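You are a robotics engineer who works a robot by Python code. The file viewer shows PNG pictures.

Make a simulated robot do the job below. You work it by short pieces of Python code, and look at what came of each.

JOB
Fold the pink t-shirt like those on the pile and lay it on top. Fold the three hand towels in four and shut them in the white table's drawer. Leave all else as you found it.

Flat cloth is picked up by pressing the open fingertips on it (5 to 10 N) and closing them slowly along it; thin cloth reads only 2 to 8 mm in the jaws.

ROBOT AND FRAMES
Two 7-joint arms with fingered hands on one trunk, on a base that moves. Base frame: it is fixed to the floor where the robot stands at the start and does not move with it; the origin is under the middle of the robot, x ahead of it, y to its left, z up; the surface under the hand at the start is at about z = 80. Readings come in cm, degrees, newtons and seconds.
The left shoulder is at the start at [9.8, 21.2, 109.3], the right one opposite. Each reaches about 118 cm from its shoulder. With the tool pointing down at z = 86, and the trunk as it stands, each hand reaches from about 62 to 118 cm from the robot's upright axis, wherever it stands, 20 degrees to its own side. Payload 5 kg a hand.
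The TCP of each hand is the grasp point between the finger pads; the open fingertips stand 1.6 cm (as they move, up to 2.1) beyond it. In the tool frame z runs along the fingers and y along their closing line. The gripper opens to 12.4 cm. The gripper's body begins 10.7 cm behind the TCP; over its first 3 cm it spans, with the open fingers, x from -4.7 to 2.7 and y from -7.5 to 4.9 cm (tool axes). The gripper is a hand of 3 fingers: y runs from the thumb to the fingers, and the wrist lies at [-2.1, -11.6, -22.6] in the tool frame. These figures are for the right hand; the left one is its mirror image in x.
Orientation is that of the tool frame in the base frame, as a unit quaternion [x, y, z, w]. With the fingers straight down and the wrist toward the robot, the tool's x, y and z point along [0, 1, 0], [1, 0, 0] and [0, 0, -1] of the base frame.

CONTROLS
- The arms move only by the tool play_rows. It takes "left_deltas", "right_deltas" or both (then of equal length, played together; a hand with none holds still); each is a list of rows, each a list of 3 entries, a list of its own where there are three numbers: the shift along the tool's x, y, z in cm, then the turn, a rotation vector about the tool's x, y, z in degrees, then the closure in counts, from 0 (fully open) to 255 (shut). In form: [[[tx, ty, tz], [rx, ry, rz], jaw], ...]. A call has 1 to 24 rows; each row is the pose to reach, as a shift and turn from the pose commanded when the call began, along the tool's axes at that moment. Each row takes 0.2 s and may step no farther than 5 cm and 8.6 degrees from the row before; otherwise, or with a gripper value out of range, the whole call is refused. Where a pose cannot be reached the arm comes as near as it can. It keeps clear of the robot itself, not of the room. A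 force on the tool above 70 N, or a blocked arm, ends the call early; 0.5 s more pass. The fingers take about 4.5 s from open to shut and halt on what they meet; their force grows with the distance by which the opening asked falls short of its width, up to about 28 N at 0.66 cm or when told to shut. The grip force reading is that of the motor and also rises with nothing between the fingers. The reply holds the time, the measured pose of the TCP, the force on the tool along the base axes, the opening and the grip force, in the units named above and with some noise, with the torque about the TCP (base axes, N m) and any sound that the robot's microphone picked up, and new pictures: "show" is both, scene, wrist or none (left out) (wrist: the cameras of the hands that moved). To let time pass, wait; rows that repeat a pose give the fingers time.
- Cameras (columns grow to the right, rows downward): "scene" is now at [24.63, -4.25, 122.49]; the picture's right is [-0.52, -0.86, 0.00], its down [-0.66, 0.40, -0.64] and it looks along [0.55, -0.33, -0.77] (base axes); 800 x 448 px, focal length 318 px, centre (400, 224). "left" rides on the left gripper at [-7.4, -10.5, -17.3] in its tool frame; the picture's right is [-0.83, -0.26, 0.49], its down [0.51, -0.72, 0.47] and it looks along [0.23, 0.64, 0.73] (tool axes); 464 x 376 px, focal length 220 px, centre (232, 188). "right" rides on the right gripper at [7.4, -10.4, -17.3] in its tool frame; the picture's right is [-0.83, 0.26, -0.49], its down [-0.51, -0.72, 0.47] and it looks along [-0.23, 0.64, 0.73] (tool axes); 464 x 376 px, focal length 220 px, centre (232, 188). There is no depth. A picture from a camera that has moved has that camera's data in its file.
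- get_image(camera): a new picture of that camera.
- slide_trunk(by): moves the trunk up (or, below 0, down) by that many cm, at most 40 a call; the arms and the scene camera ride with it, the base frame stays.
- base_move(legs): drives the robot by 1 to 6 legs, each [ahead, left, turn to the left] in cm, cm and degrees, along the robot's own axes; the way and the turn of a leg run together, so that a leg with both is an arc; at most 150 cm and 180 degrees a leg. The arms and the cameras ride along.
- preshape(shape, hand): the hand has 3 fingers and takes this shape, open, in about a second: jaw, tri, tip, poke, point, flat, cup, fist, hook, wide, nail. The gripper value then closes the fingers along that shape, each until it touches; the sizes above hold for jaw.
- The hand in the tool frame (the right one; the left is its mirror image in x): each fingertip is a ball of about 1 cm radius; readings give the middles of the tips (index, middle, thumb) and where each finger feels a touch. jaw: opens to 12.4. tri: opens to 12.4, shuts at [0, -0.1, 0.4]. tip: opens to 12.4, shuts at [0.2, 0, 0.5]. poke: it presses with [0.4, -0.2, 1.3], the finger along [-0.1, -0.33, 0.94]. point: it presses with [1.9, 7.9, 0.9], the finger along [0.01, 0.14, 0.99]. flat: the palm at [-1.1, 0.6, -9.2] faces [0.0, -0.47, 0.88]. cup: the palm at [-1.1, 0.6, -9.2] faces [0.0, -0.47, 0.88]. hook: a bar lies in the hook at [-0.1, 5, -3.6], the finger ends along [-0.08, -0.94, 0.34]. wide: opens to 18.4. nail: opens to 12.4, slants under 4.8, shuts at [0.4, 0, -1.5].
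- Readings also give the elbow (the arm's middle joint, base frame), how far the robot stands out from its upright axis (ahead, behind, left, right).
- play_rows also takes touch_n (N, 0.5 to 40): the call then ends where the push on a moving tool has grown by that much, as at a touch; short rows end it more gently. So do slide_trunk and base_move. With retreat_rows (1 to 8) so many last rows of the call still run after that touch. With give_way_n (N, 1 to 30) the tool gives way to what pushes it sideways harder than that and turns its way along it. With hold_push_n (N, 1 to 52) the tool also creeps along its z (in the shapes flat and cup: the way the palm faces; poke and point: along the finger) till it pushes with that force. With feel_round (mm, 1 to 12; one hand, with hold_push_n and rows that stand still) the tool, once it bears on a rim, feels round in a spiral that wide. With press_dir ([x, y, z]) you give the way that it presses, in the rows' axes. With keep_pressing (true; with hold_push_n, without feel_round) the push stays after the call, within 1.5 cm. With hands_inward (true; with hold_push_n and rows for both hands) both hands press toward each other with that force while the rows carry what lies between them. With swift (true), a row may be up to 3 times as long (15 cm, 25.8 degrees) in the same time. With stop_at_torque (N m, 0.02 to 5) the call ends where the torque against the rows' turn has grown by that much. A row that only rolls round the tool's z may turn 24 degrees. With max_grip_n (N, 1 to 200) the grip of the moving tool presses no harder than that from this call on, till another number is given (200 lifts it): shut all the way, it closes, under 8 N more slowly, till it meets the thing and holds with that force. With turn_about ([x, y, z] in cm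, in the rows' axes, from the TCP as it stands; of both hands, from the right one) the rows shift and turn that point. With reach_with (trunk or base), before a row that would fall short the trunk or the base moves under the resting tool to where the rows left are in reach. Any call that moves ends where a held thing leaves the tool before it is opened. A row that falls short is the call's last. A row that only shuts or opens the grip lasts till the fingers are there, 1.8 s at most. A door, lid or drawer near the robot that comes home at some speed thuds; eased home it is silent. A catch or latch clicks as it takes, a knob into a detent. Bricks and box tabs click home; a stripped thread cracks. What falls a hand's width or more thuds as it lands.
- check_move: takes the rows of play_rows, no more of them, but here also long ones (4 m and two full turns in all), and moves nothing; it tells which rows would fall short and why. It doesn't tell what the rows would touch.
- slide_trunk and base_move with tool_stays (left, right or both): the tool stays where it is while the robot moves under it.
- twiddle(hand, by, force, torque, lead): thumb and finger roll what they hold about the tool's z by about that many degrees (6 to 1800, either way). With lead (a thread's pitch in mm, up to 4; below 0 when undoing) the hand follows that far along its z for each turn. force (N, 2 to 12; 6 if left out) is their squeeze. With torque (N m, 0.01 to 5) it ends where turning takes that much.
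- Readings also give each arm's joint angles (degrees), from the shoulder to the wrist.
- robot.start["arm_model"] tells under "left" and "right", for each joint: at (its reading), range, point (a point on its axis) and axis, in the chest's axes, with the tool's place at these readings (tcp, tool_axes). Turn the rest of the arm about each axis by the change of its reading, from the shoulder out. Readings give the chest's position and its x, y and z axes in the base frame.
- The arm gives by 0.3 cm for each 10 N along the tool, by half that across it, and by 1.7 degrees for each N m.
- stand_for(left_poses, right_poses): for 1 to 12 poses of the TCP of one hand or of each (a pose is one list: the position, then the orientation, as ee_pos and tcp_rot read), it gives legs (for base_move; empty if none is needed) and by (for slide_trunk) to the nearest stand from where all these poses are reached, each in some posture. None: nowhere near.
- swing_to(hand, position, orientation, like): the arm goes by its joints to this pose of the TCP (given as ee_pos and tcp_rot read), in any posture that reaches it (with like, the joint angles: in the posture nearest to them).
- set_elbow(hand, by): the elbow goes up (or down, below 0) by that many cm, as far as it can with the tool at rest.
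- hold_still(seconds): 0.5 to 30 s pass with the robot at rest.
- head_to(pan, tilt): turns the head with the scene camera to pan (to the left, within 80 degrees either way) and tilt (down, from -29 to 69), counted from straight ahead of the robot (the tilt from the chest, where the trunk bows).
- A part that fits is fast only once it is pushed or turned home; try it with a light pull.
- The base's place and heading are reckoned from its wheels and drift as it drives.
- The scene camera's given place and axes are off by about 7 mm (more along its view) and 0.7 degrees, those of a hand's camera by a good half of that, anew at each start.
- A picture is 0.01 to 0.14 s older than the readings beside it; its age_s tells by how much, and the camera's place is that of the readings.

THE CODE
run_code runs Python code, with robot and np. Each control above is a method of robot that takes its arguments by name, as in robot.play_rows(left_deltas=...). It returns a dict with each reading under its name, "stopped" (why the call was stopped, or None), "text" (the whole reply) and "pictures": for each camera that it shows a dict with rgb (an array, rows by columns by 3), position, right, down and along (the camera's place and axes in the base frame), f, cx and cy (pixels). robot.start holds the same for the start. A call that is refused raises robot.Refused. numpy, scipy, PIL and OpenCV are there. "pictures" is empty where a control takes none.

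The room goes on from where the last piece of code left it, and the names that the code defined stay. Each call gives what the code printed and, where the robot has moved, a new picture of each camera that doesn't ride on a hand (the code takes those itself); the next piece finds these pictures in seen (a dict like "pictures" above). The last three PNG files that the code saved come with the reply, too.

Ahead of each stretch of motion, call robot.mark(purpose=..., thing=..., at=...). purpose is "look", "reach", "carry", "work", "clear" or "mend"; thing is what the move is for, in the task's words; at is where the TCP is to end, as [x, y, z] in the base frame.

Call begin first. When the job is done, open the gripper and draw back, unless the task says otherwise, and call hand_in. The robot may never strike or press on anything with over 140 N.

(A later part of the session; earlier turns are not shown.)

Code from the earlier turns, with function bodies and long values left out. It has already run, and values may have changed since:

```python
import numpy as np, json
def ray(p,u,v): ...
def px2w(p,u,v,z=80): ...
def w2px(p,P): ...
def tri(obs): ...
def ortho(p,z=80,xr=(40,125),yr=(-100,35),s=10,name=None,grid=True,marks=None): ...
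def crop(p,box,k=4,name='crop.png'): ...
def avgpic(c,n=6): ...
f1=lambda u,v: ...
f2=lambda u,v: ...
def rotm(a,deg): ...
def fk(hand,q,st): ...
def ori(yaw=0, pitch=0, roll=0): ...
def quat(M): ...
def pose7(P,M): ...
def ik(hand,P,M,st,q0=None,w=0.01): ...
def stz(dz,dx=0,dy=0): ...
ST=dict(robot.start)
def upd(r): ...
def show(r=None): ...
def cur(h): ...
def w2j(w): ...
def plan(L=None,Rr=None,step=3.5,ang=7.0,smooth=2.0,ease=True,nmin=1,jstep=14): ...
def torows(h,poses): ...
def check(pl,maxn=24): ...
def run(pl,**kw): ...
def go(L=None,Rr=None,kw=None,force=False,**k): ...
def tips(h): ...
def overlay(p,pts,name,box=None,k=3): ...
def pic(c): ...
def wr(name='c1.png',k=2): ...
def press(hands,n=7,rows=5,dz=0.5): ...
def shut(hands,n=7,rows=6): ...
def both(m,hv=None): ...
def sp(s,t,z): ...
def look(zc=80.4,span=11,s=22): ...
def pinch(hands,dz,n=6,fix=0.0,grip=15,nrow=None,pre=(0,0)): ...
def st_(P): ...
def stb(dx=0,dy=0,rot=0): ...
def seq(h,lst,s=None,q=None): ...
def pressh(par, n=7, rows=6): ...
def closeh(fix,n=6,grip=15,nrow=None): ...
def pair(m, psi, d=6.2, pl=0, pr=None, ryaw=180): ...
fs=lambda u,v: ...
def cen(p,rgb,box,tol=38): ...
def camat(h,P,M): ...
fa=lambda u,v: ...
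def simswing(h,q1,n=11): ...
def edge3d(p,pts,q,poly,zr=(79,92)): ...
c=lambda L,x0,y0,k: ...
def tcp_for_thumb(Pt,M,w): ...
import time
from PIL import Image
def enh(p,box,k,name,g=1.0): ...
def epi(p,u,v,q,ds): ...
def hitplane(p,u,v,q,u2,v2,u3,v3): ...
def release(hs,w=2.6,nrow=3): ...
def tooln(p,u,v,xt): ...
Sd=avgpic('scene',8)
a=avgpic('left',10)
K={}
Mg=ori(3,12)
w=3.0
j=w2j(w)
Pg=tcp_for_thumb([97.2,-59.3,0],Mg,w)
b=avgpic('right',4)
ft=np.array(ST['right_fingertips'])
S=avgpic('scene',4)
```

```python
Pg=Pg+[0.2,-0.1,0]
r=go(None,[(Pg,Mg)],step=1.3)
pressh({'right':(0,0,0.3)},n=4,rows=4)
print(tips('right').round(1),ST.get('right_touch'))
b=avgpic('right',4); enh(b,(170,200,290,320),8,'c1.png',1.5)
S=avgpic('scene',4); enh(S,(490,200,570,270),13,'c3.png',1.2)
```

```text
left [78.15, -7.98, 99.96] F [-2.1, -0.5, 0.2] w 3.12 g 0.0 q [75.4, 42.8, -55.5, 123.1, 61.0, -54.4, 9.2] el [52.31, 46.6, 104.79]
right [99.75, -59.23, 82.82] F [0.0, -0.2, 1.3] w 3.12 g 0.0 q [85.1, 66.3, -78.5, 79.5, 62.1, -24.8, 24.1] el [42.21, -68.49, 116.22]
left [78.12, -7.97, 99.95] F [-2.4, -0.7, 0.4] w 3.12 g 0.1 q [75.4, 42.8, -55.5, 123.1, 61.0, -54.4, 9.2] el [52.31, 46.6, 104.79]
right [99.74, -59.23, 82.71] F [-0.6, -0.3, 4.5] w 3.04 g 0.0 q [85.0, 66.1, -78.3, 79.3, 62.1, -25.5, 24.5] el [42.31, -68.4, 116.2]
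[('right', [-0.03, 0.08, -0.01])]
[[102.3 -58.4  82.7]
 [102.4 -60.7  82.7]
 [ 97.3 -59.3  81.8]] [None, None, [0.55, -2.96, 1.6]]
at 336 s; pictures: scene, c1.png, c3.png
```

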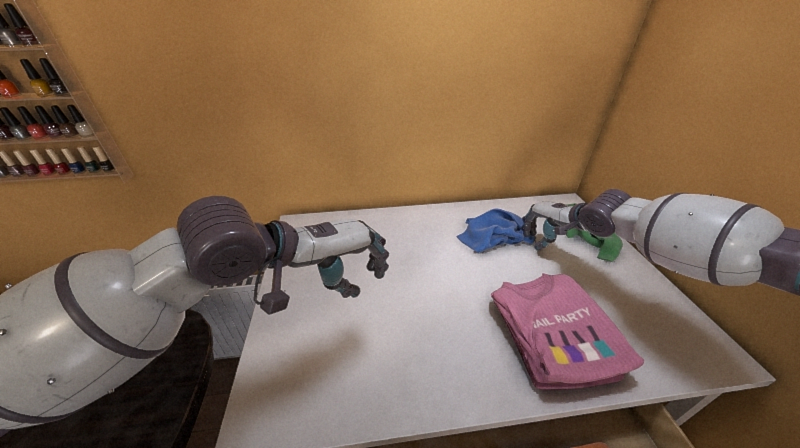

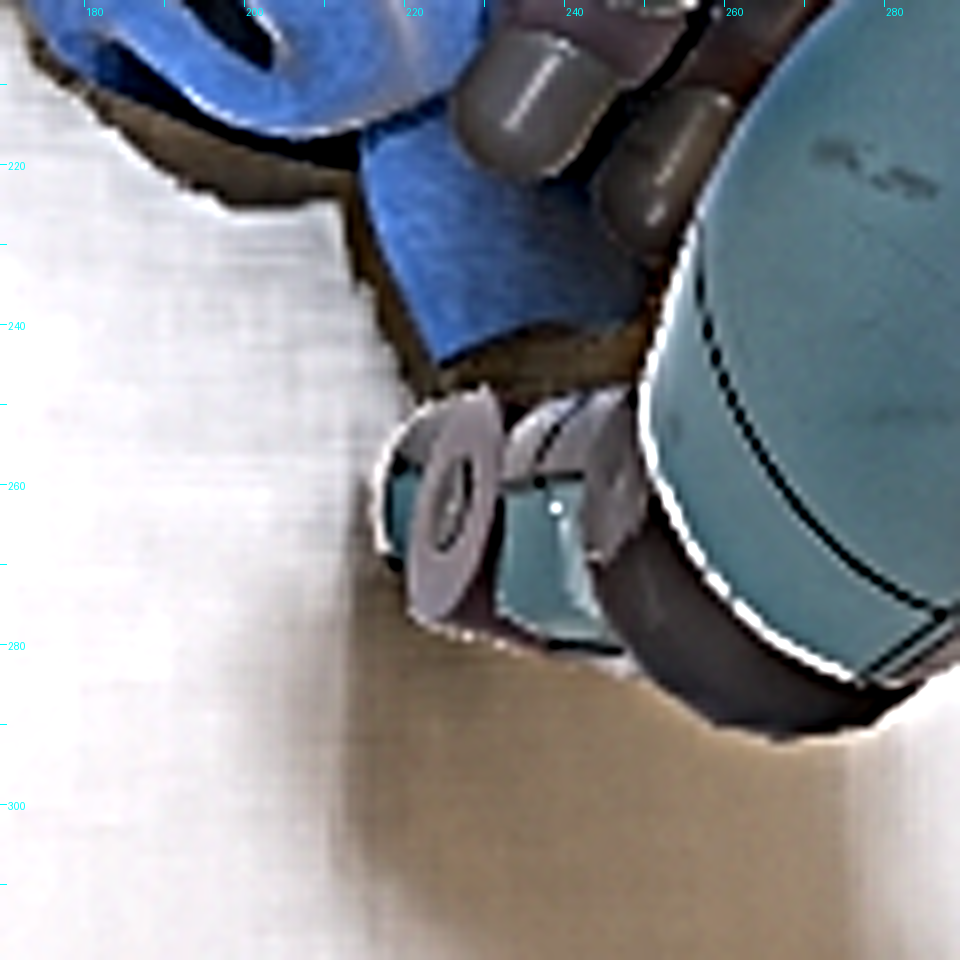

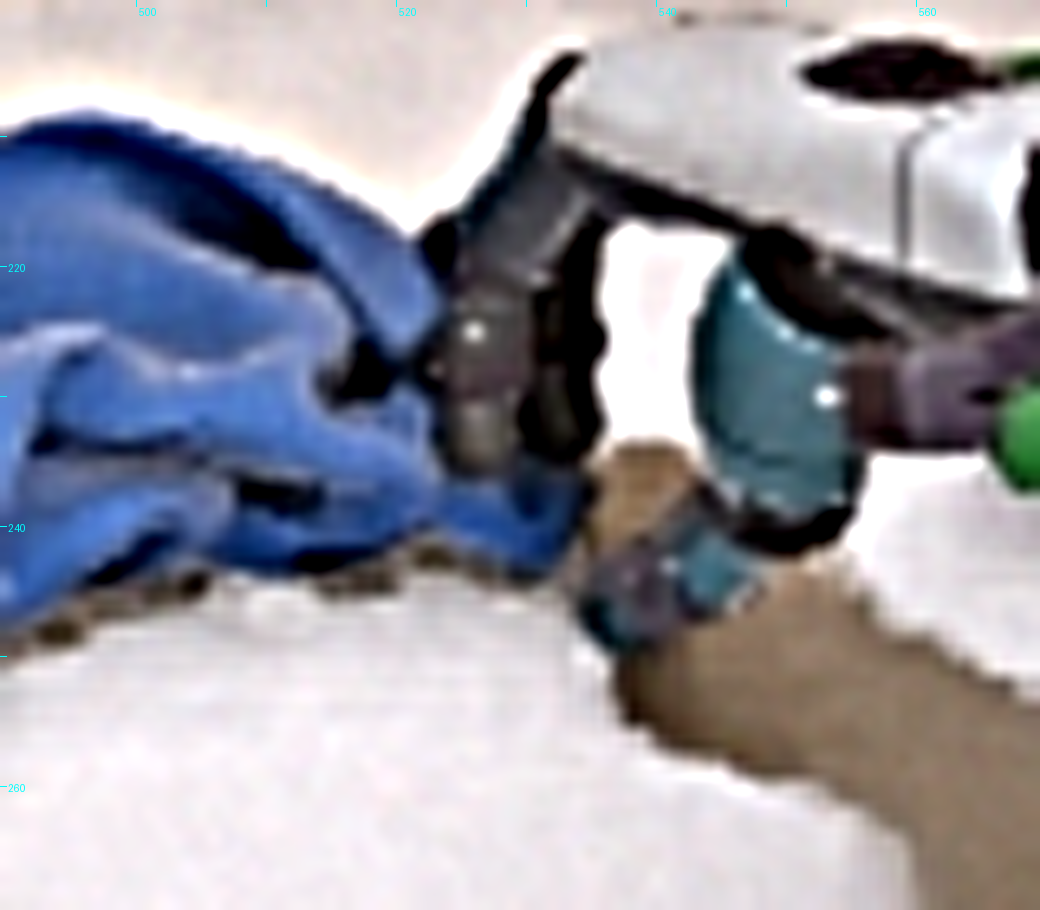

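```python
def tcp_for_fingers(Pf,M,w): return np.array(Pf)-M@np.array([-0.35,w/2+1.05,0.47])
Pf=np.array([102.35,-59.55,82.15])
def fp(p,w): 
    M=ori(3,p); return (tcp_for_fingers(Pf,M,w),M,w2j(w))
robot.mark(purpose='work',thing='blue hand towel',at=[101.3,-59.3,82.5])
r=go(None,[fp(5,3.0),fp(6,1.5)],step=0.5,ang=4,jstep=8,smooth=0,ease=False)
print(tips('right').round(1),ST.get('right_touch'))
b=avgpic('right',3); enh(b,(190,200,280,290),8,'c1.png',1.5)
r=go(None,[fp(-14,1.25)],step=0.5,ang=4,jstep=8,smooth=0,ease=False)
print(tips('right').round(1),ST.get('right_touch'))
b=avgpic('right',3); enh(b,(190,200,280,290),8,'c2.png',1.5)
S=avgpic('scene',4); enh(S,(490,200,570,270),13,'c3.png',1.2)
```

```text
left [78.13, -7.96, 99.96] F [-2.1, -0.5, 0.6] w 3.12 g 0.1 q [75.4, 42.8, -55.5, 123.1, 61.0, -54.4, 9.2] el [52.31, 46.6, 104.79]
right [100.61, -59.29, 82.57] F [1.4, 0.4, 5.5] w 1.61 g 14.3 q [87.8, 63.4, -79.1, 74.9, 71.0, -31.4, 15.5] el [44.6, -67.3, 116.19]
[[102.  -58.3  82.5]
 [102.1 -60.8  82.5]
 [ 99.7 -59.3  82.4]] [None, None, [0.55, -2.96, 1.6]]
left [78.11, -7.92, 99.96] F [-2.1, -0.4, 0.6] w 3.12 g 0.1 q [75.3, 42.8, -55.6, 123.0, 61.0, -54.4, 9.2] el [52.2, 46.6, 104.78]
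right [100.9, -59.17, 83.11] F [1.8, 1.9, 7.8] w 1.41 g 0.0 q [95.4, 53.7, -81.3, 59.8, 82.3, -55.3, 3.4] el [51.91, -62.59, 117.02]
[[102.1 -58.3  82.2]
 [102.5 -60.7  82.2]
 [ 99.1 -59.3  83.3]] [None, None, [0.55, -2.96, 1.6]]
at 339 s; pictures: scene, c1.png, c2.png, c3.png
```

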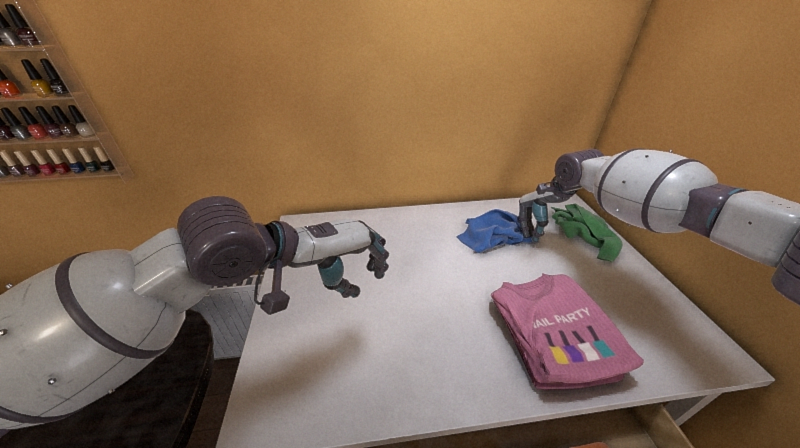

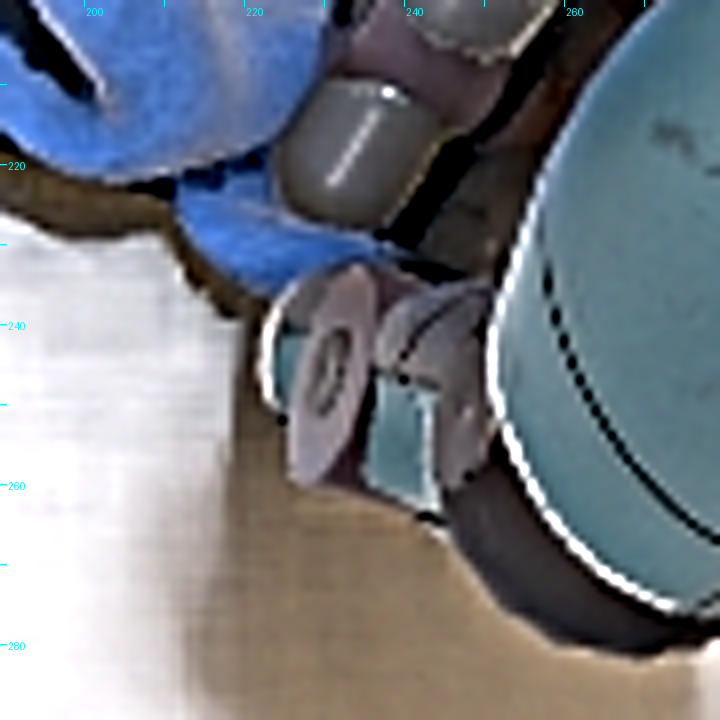

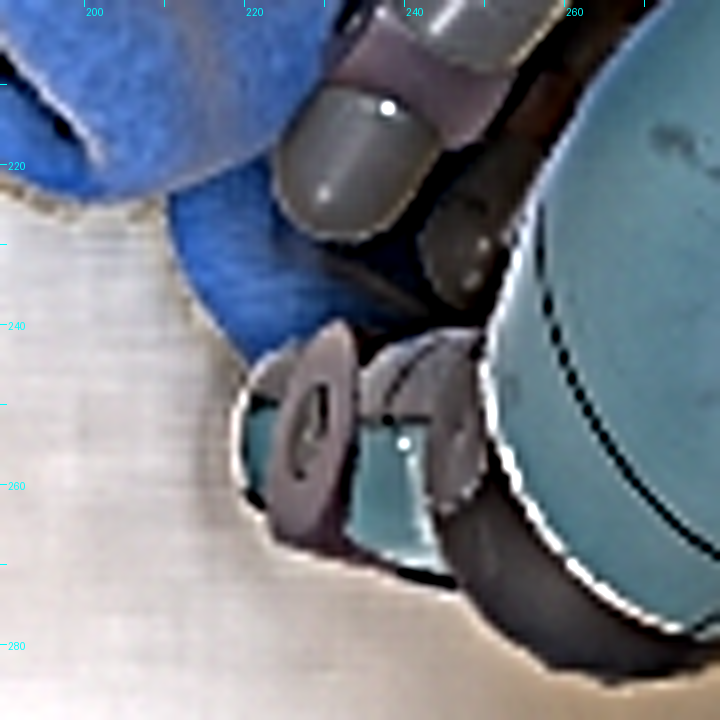

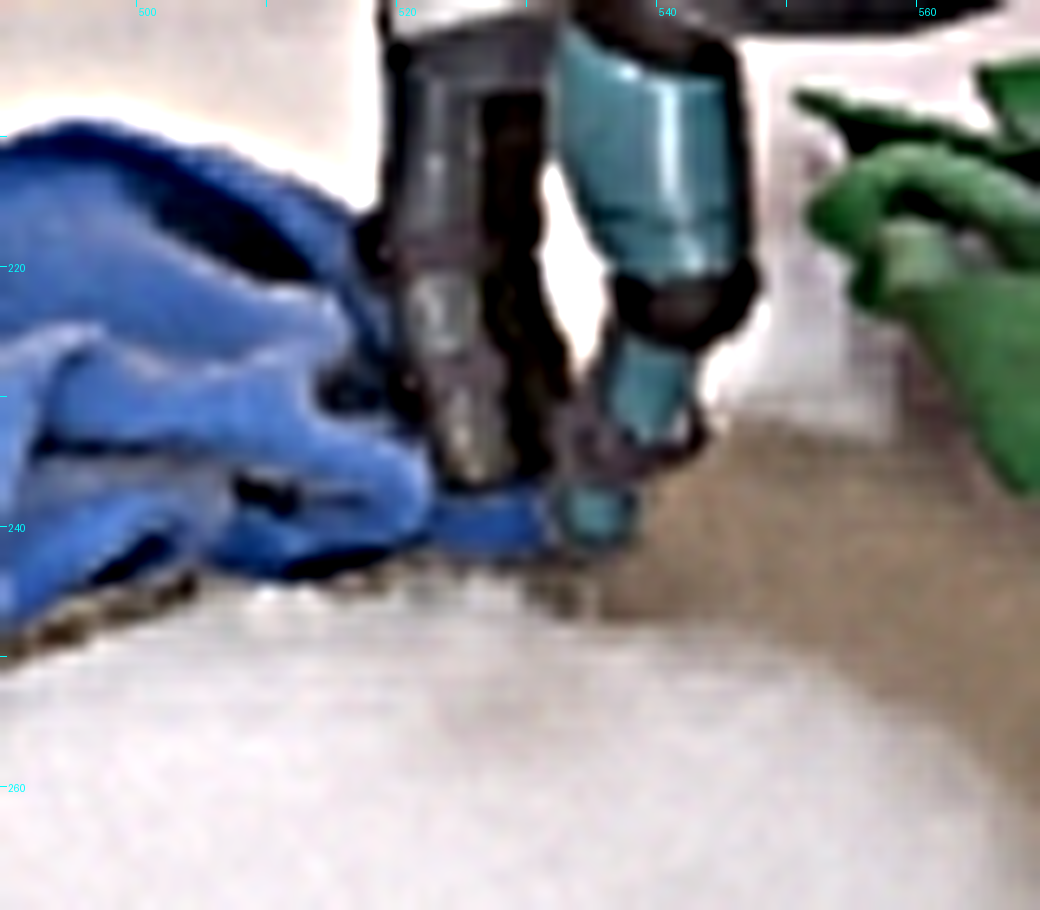

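```python
Mg=ori(32,12); w=4.6; j=w2j(w)
Pg=tcp_for_thumb([99.7,-59.3,0],Mg,w); Pg[2]=83.1; print(Pg)
robot.mark(purpose='mend',thing='blue hand towel',at=list(Pg.round(1)))
P,M=cur('right')
r=go(None,[(P+[0,0,1.6],ori(8,-8),w2j(1.8)),(Pg+[-0.3,-0.2,3.0],ori(24,6),w2j(4.2)),(Pg+[0,0,1.5],Mg,j),(Pg,Mg,j)],step=1.6,smooth=0.5)
pressh({'right':(0,0,0.3)},n=6,rows=4)
r=closeh({'right':0},n=6,grip=20)
b=avgpic('right',3); enh(b,(150,160,300,310),6,'c1.png',1.4)
S=avgpic('scene',4); enh(S,(450,195,570,270),10,'c3.png',1.2)
```

```text
[102.41187804 -57.60543053  83.1       ]
left [78.1, -7.94, 99.96] F [-2.1, -0.9, 0.3] w 3.12 g 0.0 q [75.2, 42.8, -55.6, 123.0, 61.0, -54.3, 9.1] el [52.2, 46.61, 104.89]
right [102.33, -57.82, 83.06] F [-0.3, -0.1, 7.8] w 4.53 g 0.1 q [81.3, 57.4, -64.8, 60.1, 113.5, -40.9, -51.8] el [46.98, -64.72, 112.5]
left [78.13, -7.95, 99.94] F [-2.0, -0.5, 0.0] w 3.12 g 0.0 q [75.2, 42.8, -55.6, 123.0, 61.0, -54.3, 9.1] el [52.2, 46.61, 104.89]
right [102.31, -57.82, 83.05] F [1.3, -0.2, 7.1] w 4.66 g 0.1 q [81.4, 57.5, -64.8, 60.2, 113.4, -40.8, -51.6] el [46.98, -64.72, 112.5]
[('right', [-0.18, 0.17, 0.01])]
left [78.12, -7.94, 99.96] F [-1.9, -0.4, 0.0] w 3.12 g 0.0 q [75.2, 42.8, -55.6, 123.0, 61.0, -54.3, 9.1] el [52.2, 46.61, 104.89]
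right [102.38, -57.61, 82.4] F [1.1, 1.5, 6.5] w 1.43 g 20.0 q [80.6, 57.0, -64.2, 59.8, 113.8, -40.5, -52.5] el [47.0, -64.51, 112.08]
[('right', [[0.82, 1.56, 0.4], [-1.59, 1.35, 0.25], [0.25, -1.0, 0.09]])]
at 347 s; pictures: scene, c1.png, c3.png
```

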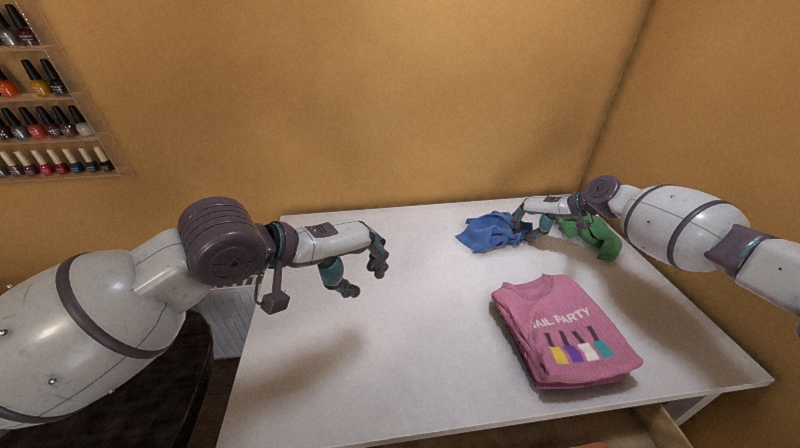

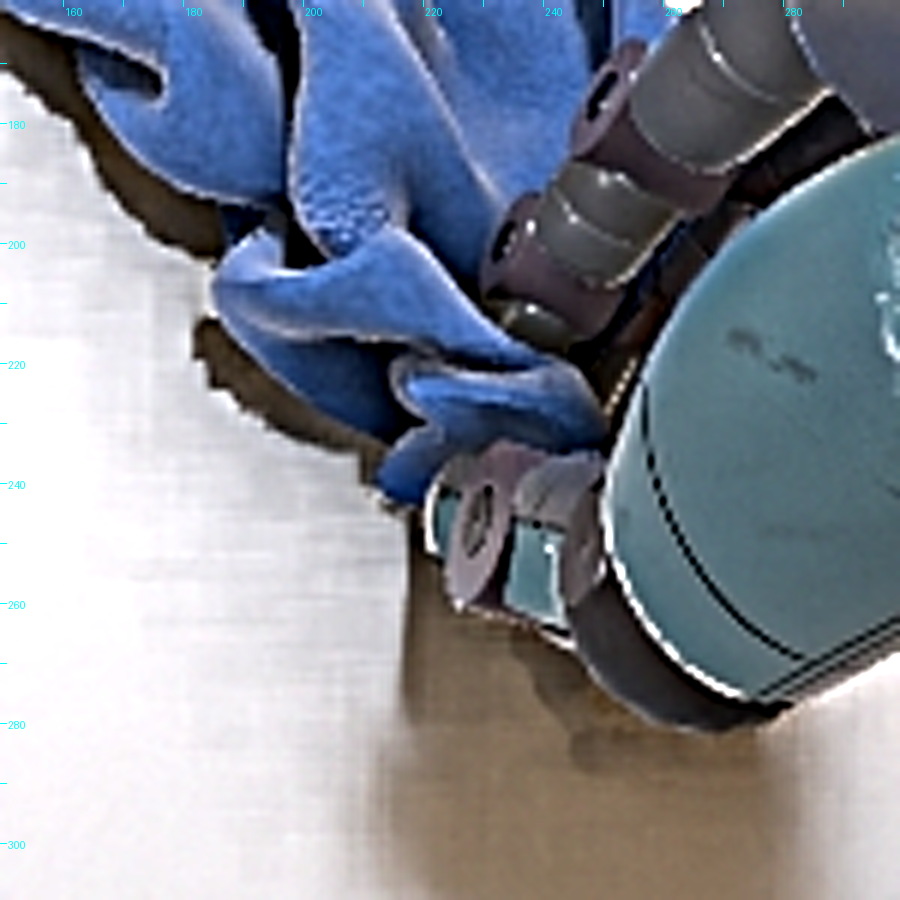

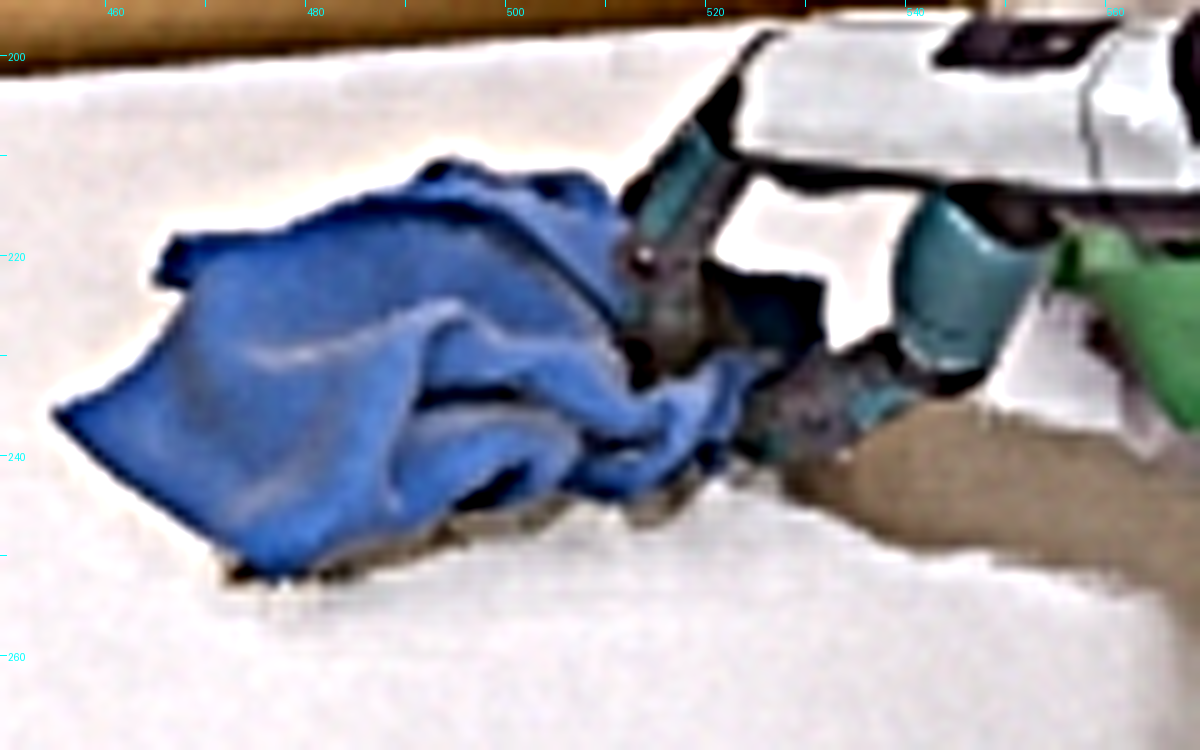

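```python
robot.mark(purpose='carry',thing='blue hand towel',at=[88,-22,137])
Rr=[((102,-55,95),ori(32,15)),((100,-48,115),ori(35,24)),((96,-35,131),ori(42,34)),((88,-22,137),ori(48,40))]
L=[((80,-4,101),ori(-56,20)),((82,0,102),ori(-52,24)),((84,2,103),ori(-48,27)),((85,3,104),ori(-45,30),w2j(3.6))]
r=go(L,Rr,step=3.0)
time.sleep(2.5)
S=avgpic('scene',6); a=avgpic('left',6); b=avgpic('right',3)
enh(S,(350,10,510,310),4,'c3.png',1.2)
enh(a,(170,0,410,240),4,'c1.png',1.3)
Image.fromarray(b['rgb']).resize((928,752)).save('c2.png')
```

```text
left [84.93, 2.97, 103.92] F [-1.2, 0.2, -0.4] w 3.37 g 0.0 q [67.7, 53.4, -45.6, 123.2, 54.3, -41.3, 16.2] el [44.89, 53.1, 106.21]
right [88.06, -21.85, 136.82] F [-0.1, 0.1, 0.2] w 1.21 g 20.5 q [110.2, 64.9, -58.6, 112.5, 96.9, -39.0, 2.2] el [45.49, -68.1, 126.9]
at 359 s; pictures: scene, c3.png, c1.png, c2.png
```

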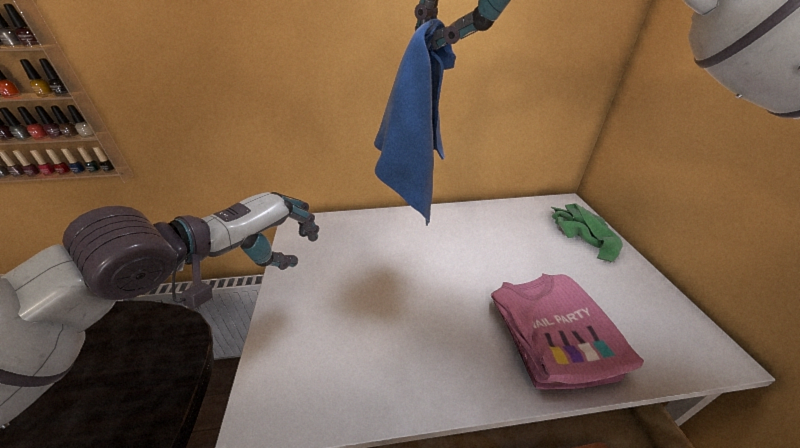

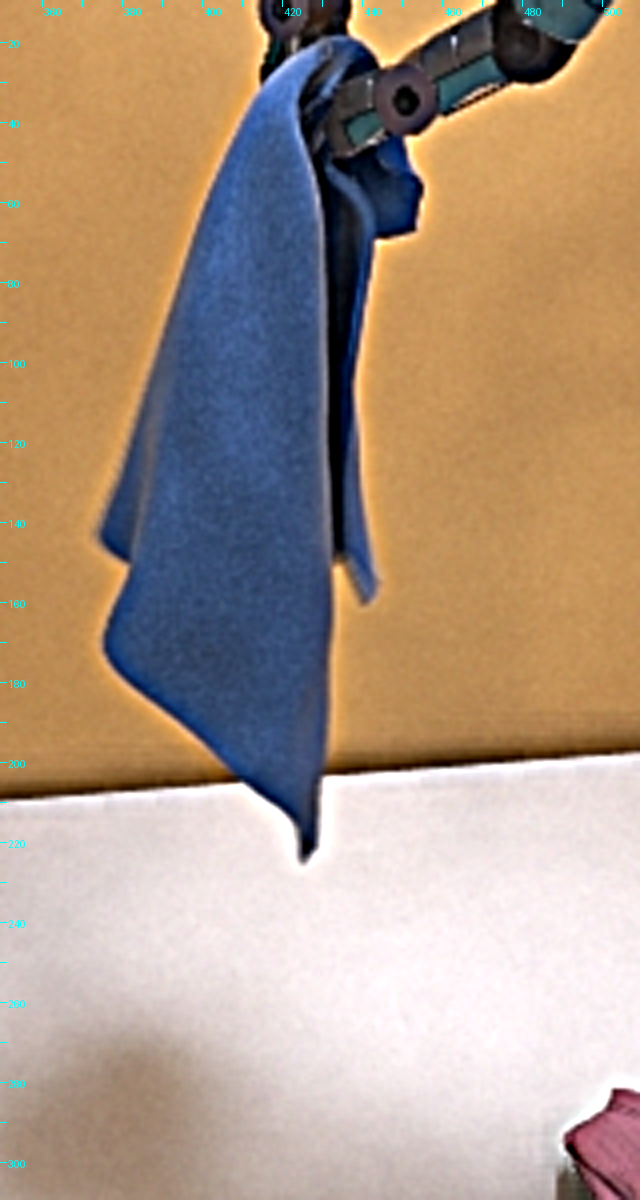

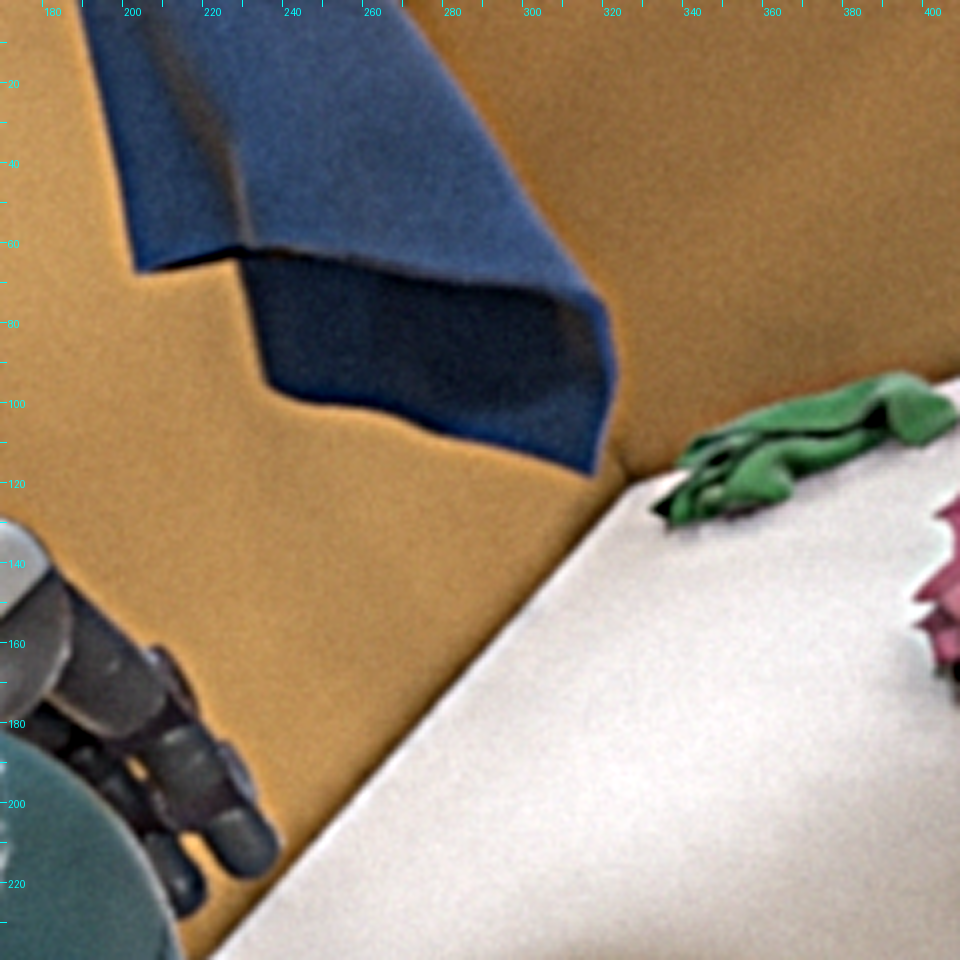

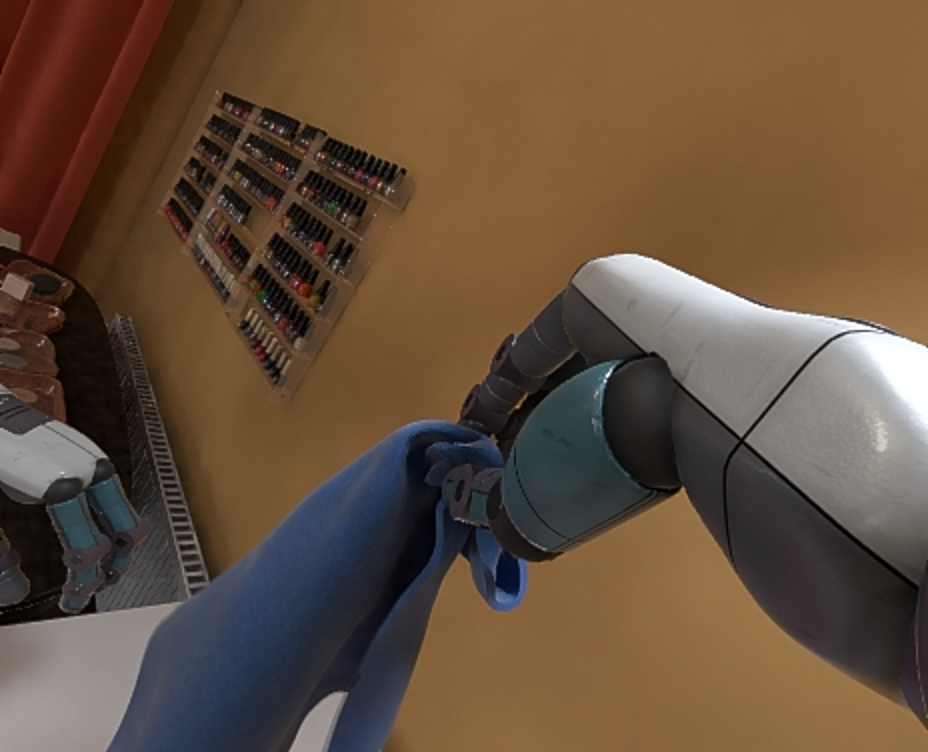

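```python
time.sleep(2)
S=avgpic('scene',10); a=avgpic('left',10)
enh(S,(360,110,460,235),9,'c3.png',1.5)
enh(a,(185,10,340,130),8,'c1.png',1.7)
print('Ka');epi(a,204,67,S,range(28,50,3))
print('Kb');epi(a,317,118,S,range(28,50,3))
print('m1');epi(a,231,61,S,range(26,44,3))
print('m2');epi(a,318,76,S,range(26,44,3))
print('m3');epi(a,238,97,S,range(30,50,3))
```

```text
Ka
28 [ 87.7  -8.3 118.1] [350.3 162.5]
31 [ 89.9 -10.2 118.6] [360.3 153.4]
34 [ 92.1 -12.2 119.1] [369.8 145. ]
37 [ 94.3 -14.2 119.5] [378.6 137. ]
40 [ 96.5 -16.2 120. ] [387.  129.4]
43 [ 98.7 -18.2 120.5] [394.9 122.3]
46 [100.9 -20.2 120.9] [402.5 115.5]
49 [103.1 -22.2 121.4] [409.6 109.2]
Kb
28 [ 81.4 -12.8 106.6] [384.7 233.8]
31 [ 82.9 -15.3 105.8] [396.6 230.2]
34 [ 84.4 -17.7 105.1] [407.7 226.8]
37 [ 85.9 -20.2 104.3] [418.  223.7]
40 [ 87.4 -22.7 103.5] [427.7 220.7]
43 [ 88.9 -25.1 102.8] [436.9 217.9]
46 [ 90.4 -27.6 102. ] [445.5 215.3]
49 [ 92.  -30.1 101.2] [453.6 212.9]
m1
26 [ 84.5  -8.9 116.7] [356.4 178.4]
29 [ 86.5 -11.1 117.1] [368.  169.7]
32 [ 88.5 -13.3 117.4] [378.9 161.5]
35 [ 90.5 -15.5 117.7] [389.2 153.8]
38 [ 92.5 -17.7 118.1] [398.9 146.5]
41 [ 94.5 -20.  118.4] [408.1 139.6]
m2
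26 [ 79.2 -12.6 110.7] [384.8 223.4]
29 [ 80.5 -15.2 110.3] [398.6 218.3]
32 [ 81.9 -17.9 110. ] [411.6 213.6]
35 [ 83.3 -20.5 109.6] [423.9 209.1]
38 [ 84.7 -23.1 109.2] [435.4 204.9]
41 [ 86.1 -25.8 108.9] [446.3 201. ]
m3
30 [ 88.4 -11.  113.4] [367.4 182.7]
33 [ 90.5 -13.1 113.4] [377.2 176.2]
36 [ 92.6 -15.2 113.4] [386.4 170. ]
39 [ 94.7 -17.3 113.3] [395.  164.3]
42 [ 96.8 -19.5 113.3] [403.1 158.8]
45 [ 99.  -21.6 113.2] [410.7 153.7]
48 [101.1 -23.7 113.2] [417.9 148.9]
at 362 s; pictures: c3.png, c1.png
```

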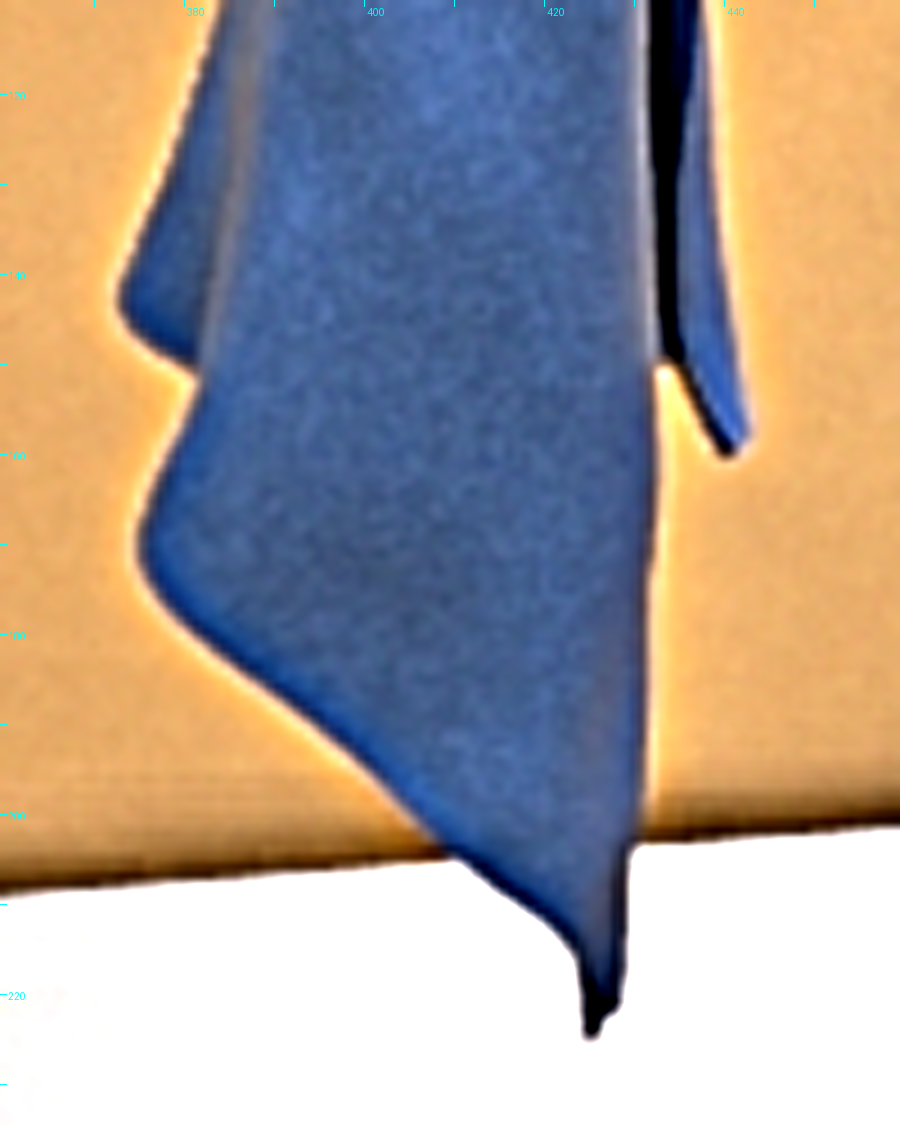

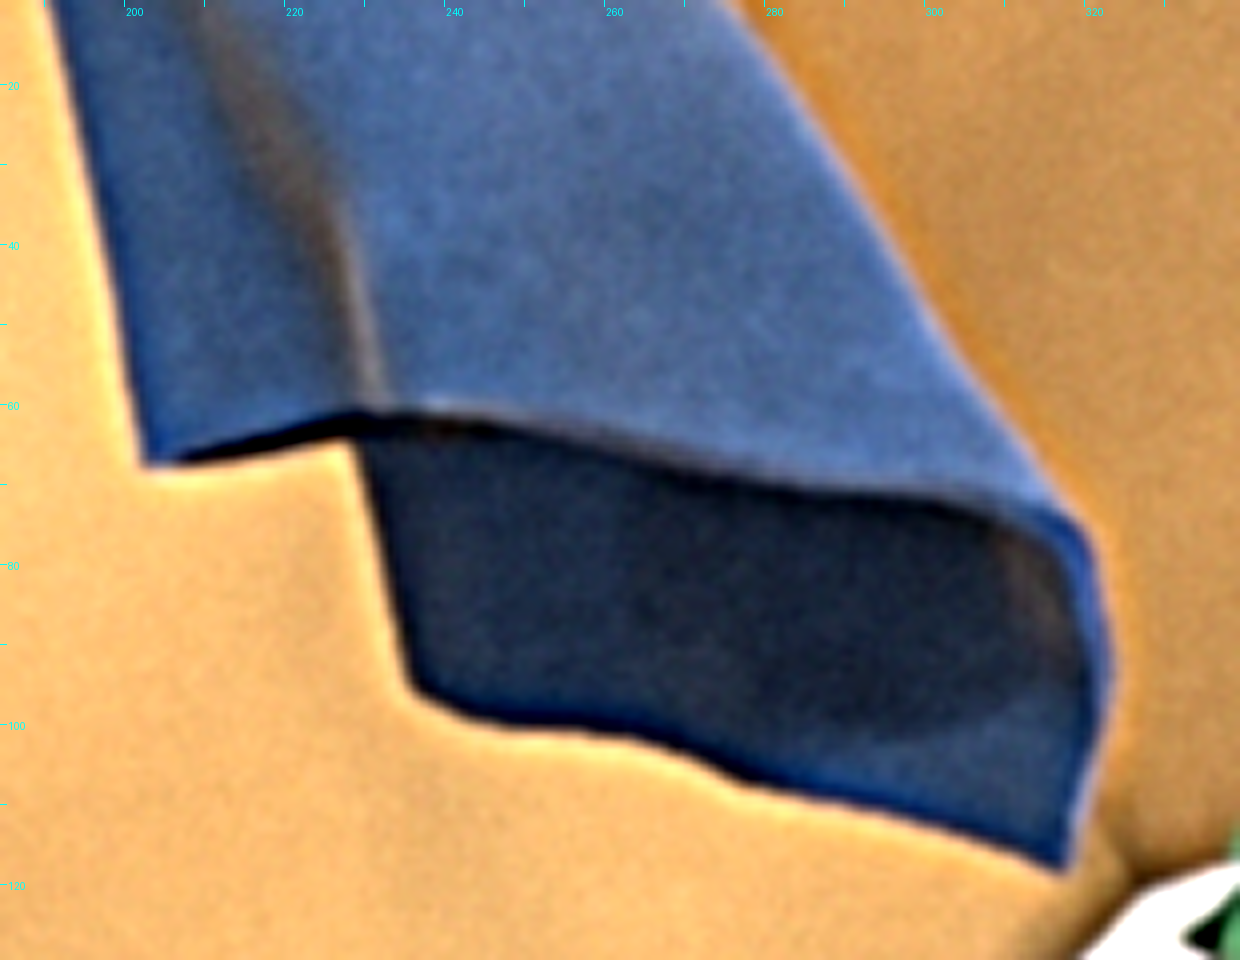

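```python
Rr=[((88,-22,141),ori(-15,42))]
L=[((84,-8,104.5),ori(0,0,-105),w2j(3.6))]
pl=plan(L,Rr,ang=6); print(check(pl)[1][:300])
seq('left',[L[0][:2],((87,-22,111),ori(10,0,-115))])
robot.mark(purpose='reach',thing='blue hand towel',at=[87,-22,111])
r=go(L,Rr,ang=6)
time.sleep(3)
S=avgpic('scene',8); a=avgpic('left',8)
enh(S,(330,60,480,270),6,'c3.png',1.4)
Image.fromarray(a['rgb']).resize((1160,940),Image.LANCZOS).save('c1.png')
```

```text
every row is in reach
left fingertips at the last pose, as now bent (base frame): [[86.8, -8.2, 105.6], [86.8, -8.8, 103.3], [81.2, -8.4, 104.7]]
right fingertips at the last pose, as now bent (base frame): [[89.7, -21.6, 141.9], [88.6, -23.7, 141.7], [87.4, -21.7, 140.4]]
  left [ 84.  -8. 104.] [ 38.  24. -24. 110.  98. -21.  35.] err 0.0 el [35. 34. 84.]
  left [ 87 -22 111] [ 54.  19. -50. 107. 121.  15.  16.] err 0.1 el [47. 30. 88.]
left [84.07, -8.0, 104.6] F [1.5, 1.5, -0.6] w 3.39 g 0.0 q [41.4, 30.1, -31.8, 110.1, 110.3, -13.4, 27.5] el [37.39, 38.6, 87.2]
right [87.98, -22.13, 141.01] F [-0.1, -0.4, -0.6] w 0.84 g 19.7 q [123.7, 46.7, -67.3, 125.3, 30.3, -101.7, 72.2] el [56.9, -58.69, 133.82]
at 370 s; pictures: scene, c3.png, c1.png
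```

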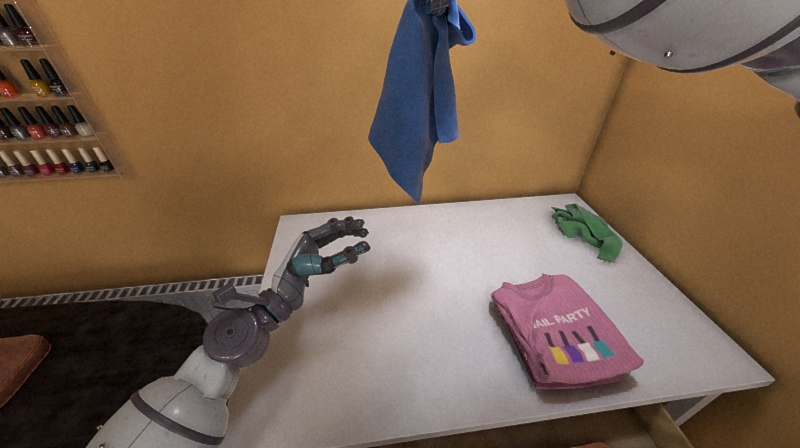

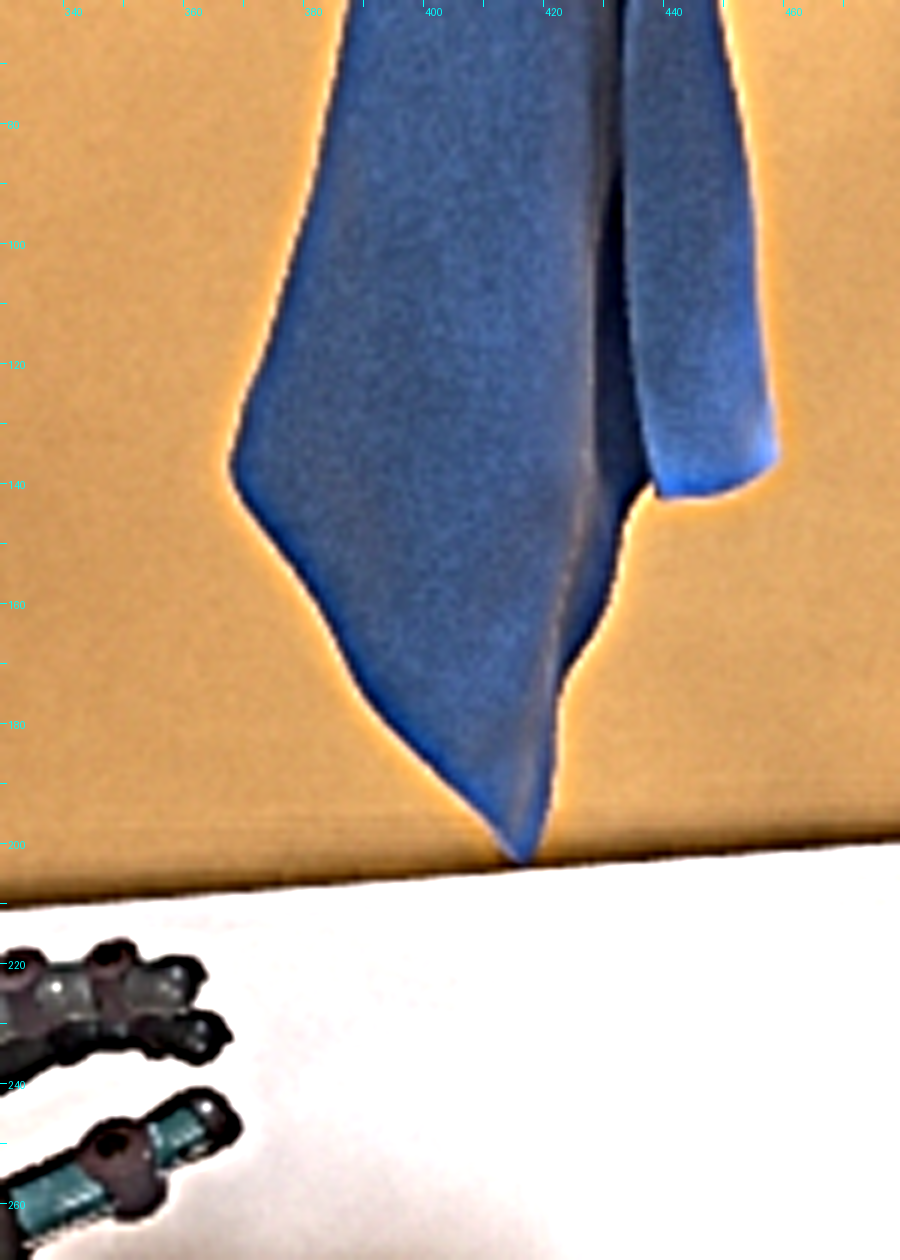

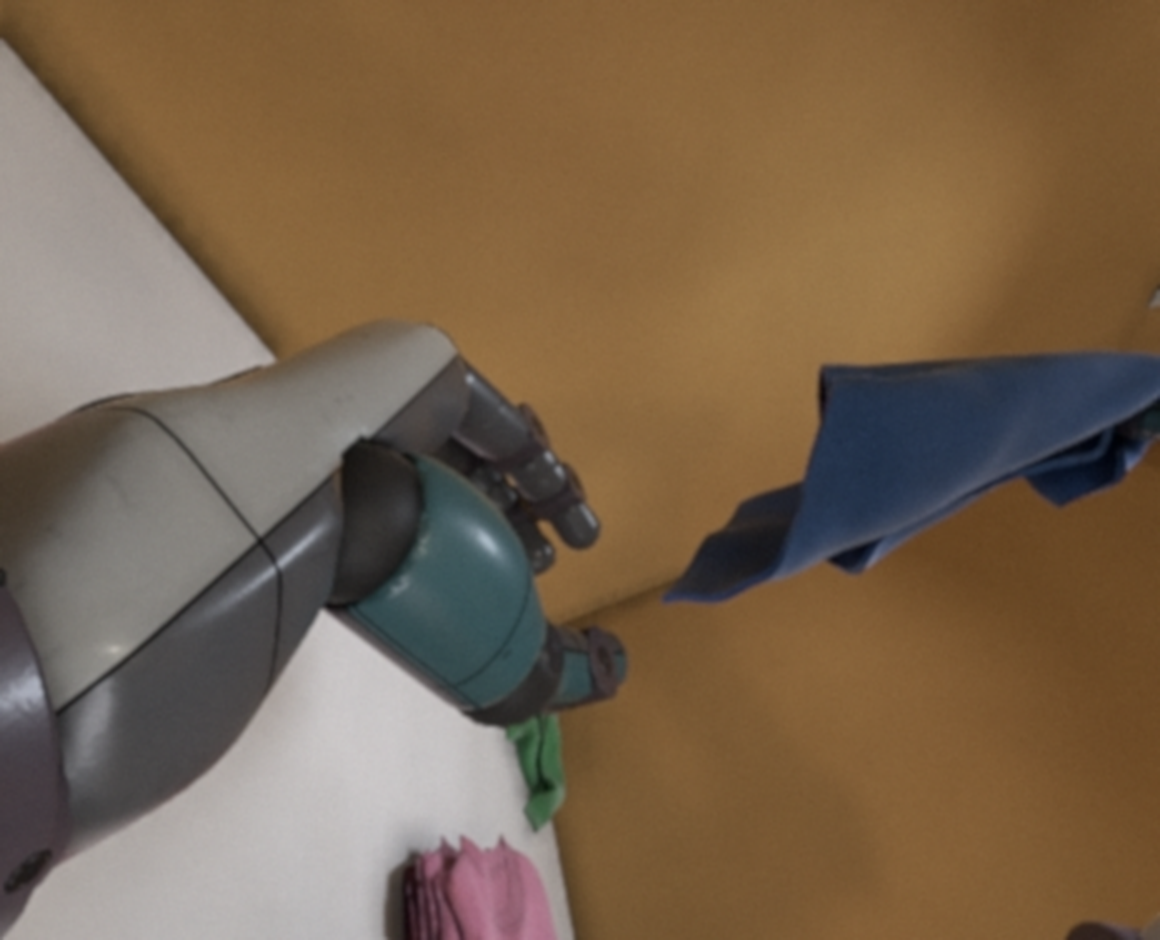

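```python
Kb,res=tri([(a,265.5,240),(S,417,202.5)]); print(Kb.round(1),res)
enh(a,(255,170,365,255),11,'c1.png',1.8)
e1=[(417,202.5),(408,194),(390,176),(381,157),(368,138)]
e2=[(417,202.5),(421,193),(422.5,175),(431,160),(434,145)]
print(edge3d(a,[(275,240),(288,240),(298,235),(311,229),(316,213)],S,e1))
print(edge3d(a,[(273,230),(283,215),(291,209),(297,201)],S,e2))
```

```text
[ 87.9 -20.4 108. ] [np.float64(0.10457246963022808), np.float64(0.10457246963020315)]
[-122.   452.1   79. ] 908.1
[-25.6 246.8  79. ] 1642.8
[36.  99.1 92. ] 2825.5
[46.3 74.2 92. ] 1185.0
[48.4 61.2 92. ] 901.8
[array([-121.95079257,  452.09563597,   79.        ]), array([-25.55779128, 246.77380283,  79.        ]), array([35.96315944, 99.05693373, 92.        ]), array([46.2518662 , 74.17945821, 92.        ]), array([48.43495738, 61.22307124, 92.        ])]
[-112.4  386.4   79. ] 847.4
[-28.3 195.3  79. ] 1499.2
[ -5.1 149.4  79. ] 2865.1
[37.3 71.2 92. ] 1571.4
[array([-112.35240074,  386.40371247,   79.        ]), array([-28.28816187, 195.25610173,  79.        ]), array([ -5.1301633, 149.422553 ,  79.       ]), array([37.30373419, 71.2247913 , 92.        ])]
at 370 s; pictures: c1.png
```

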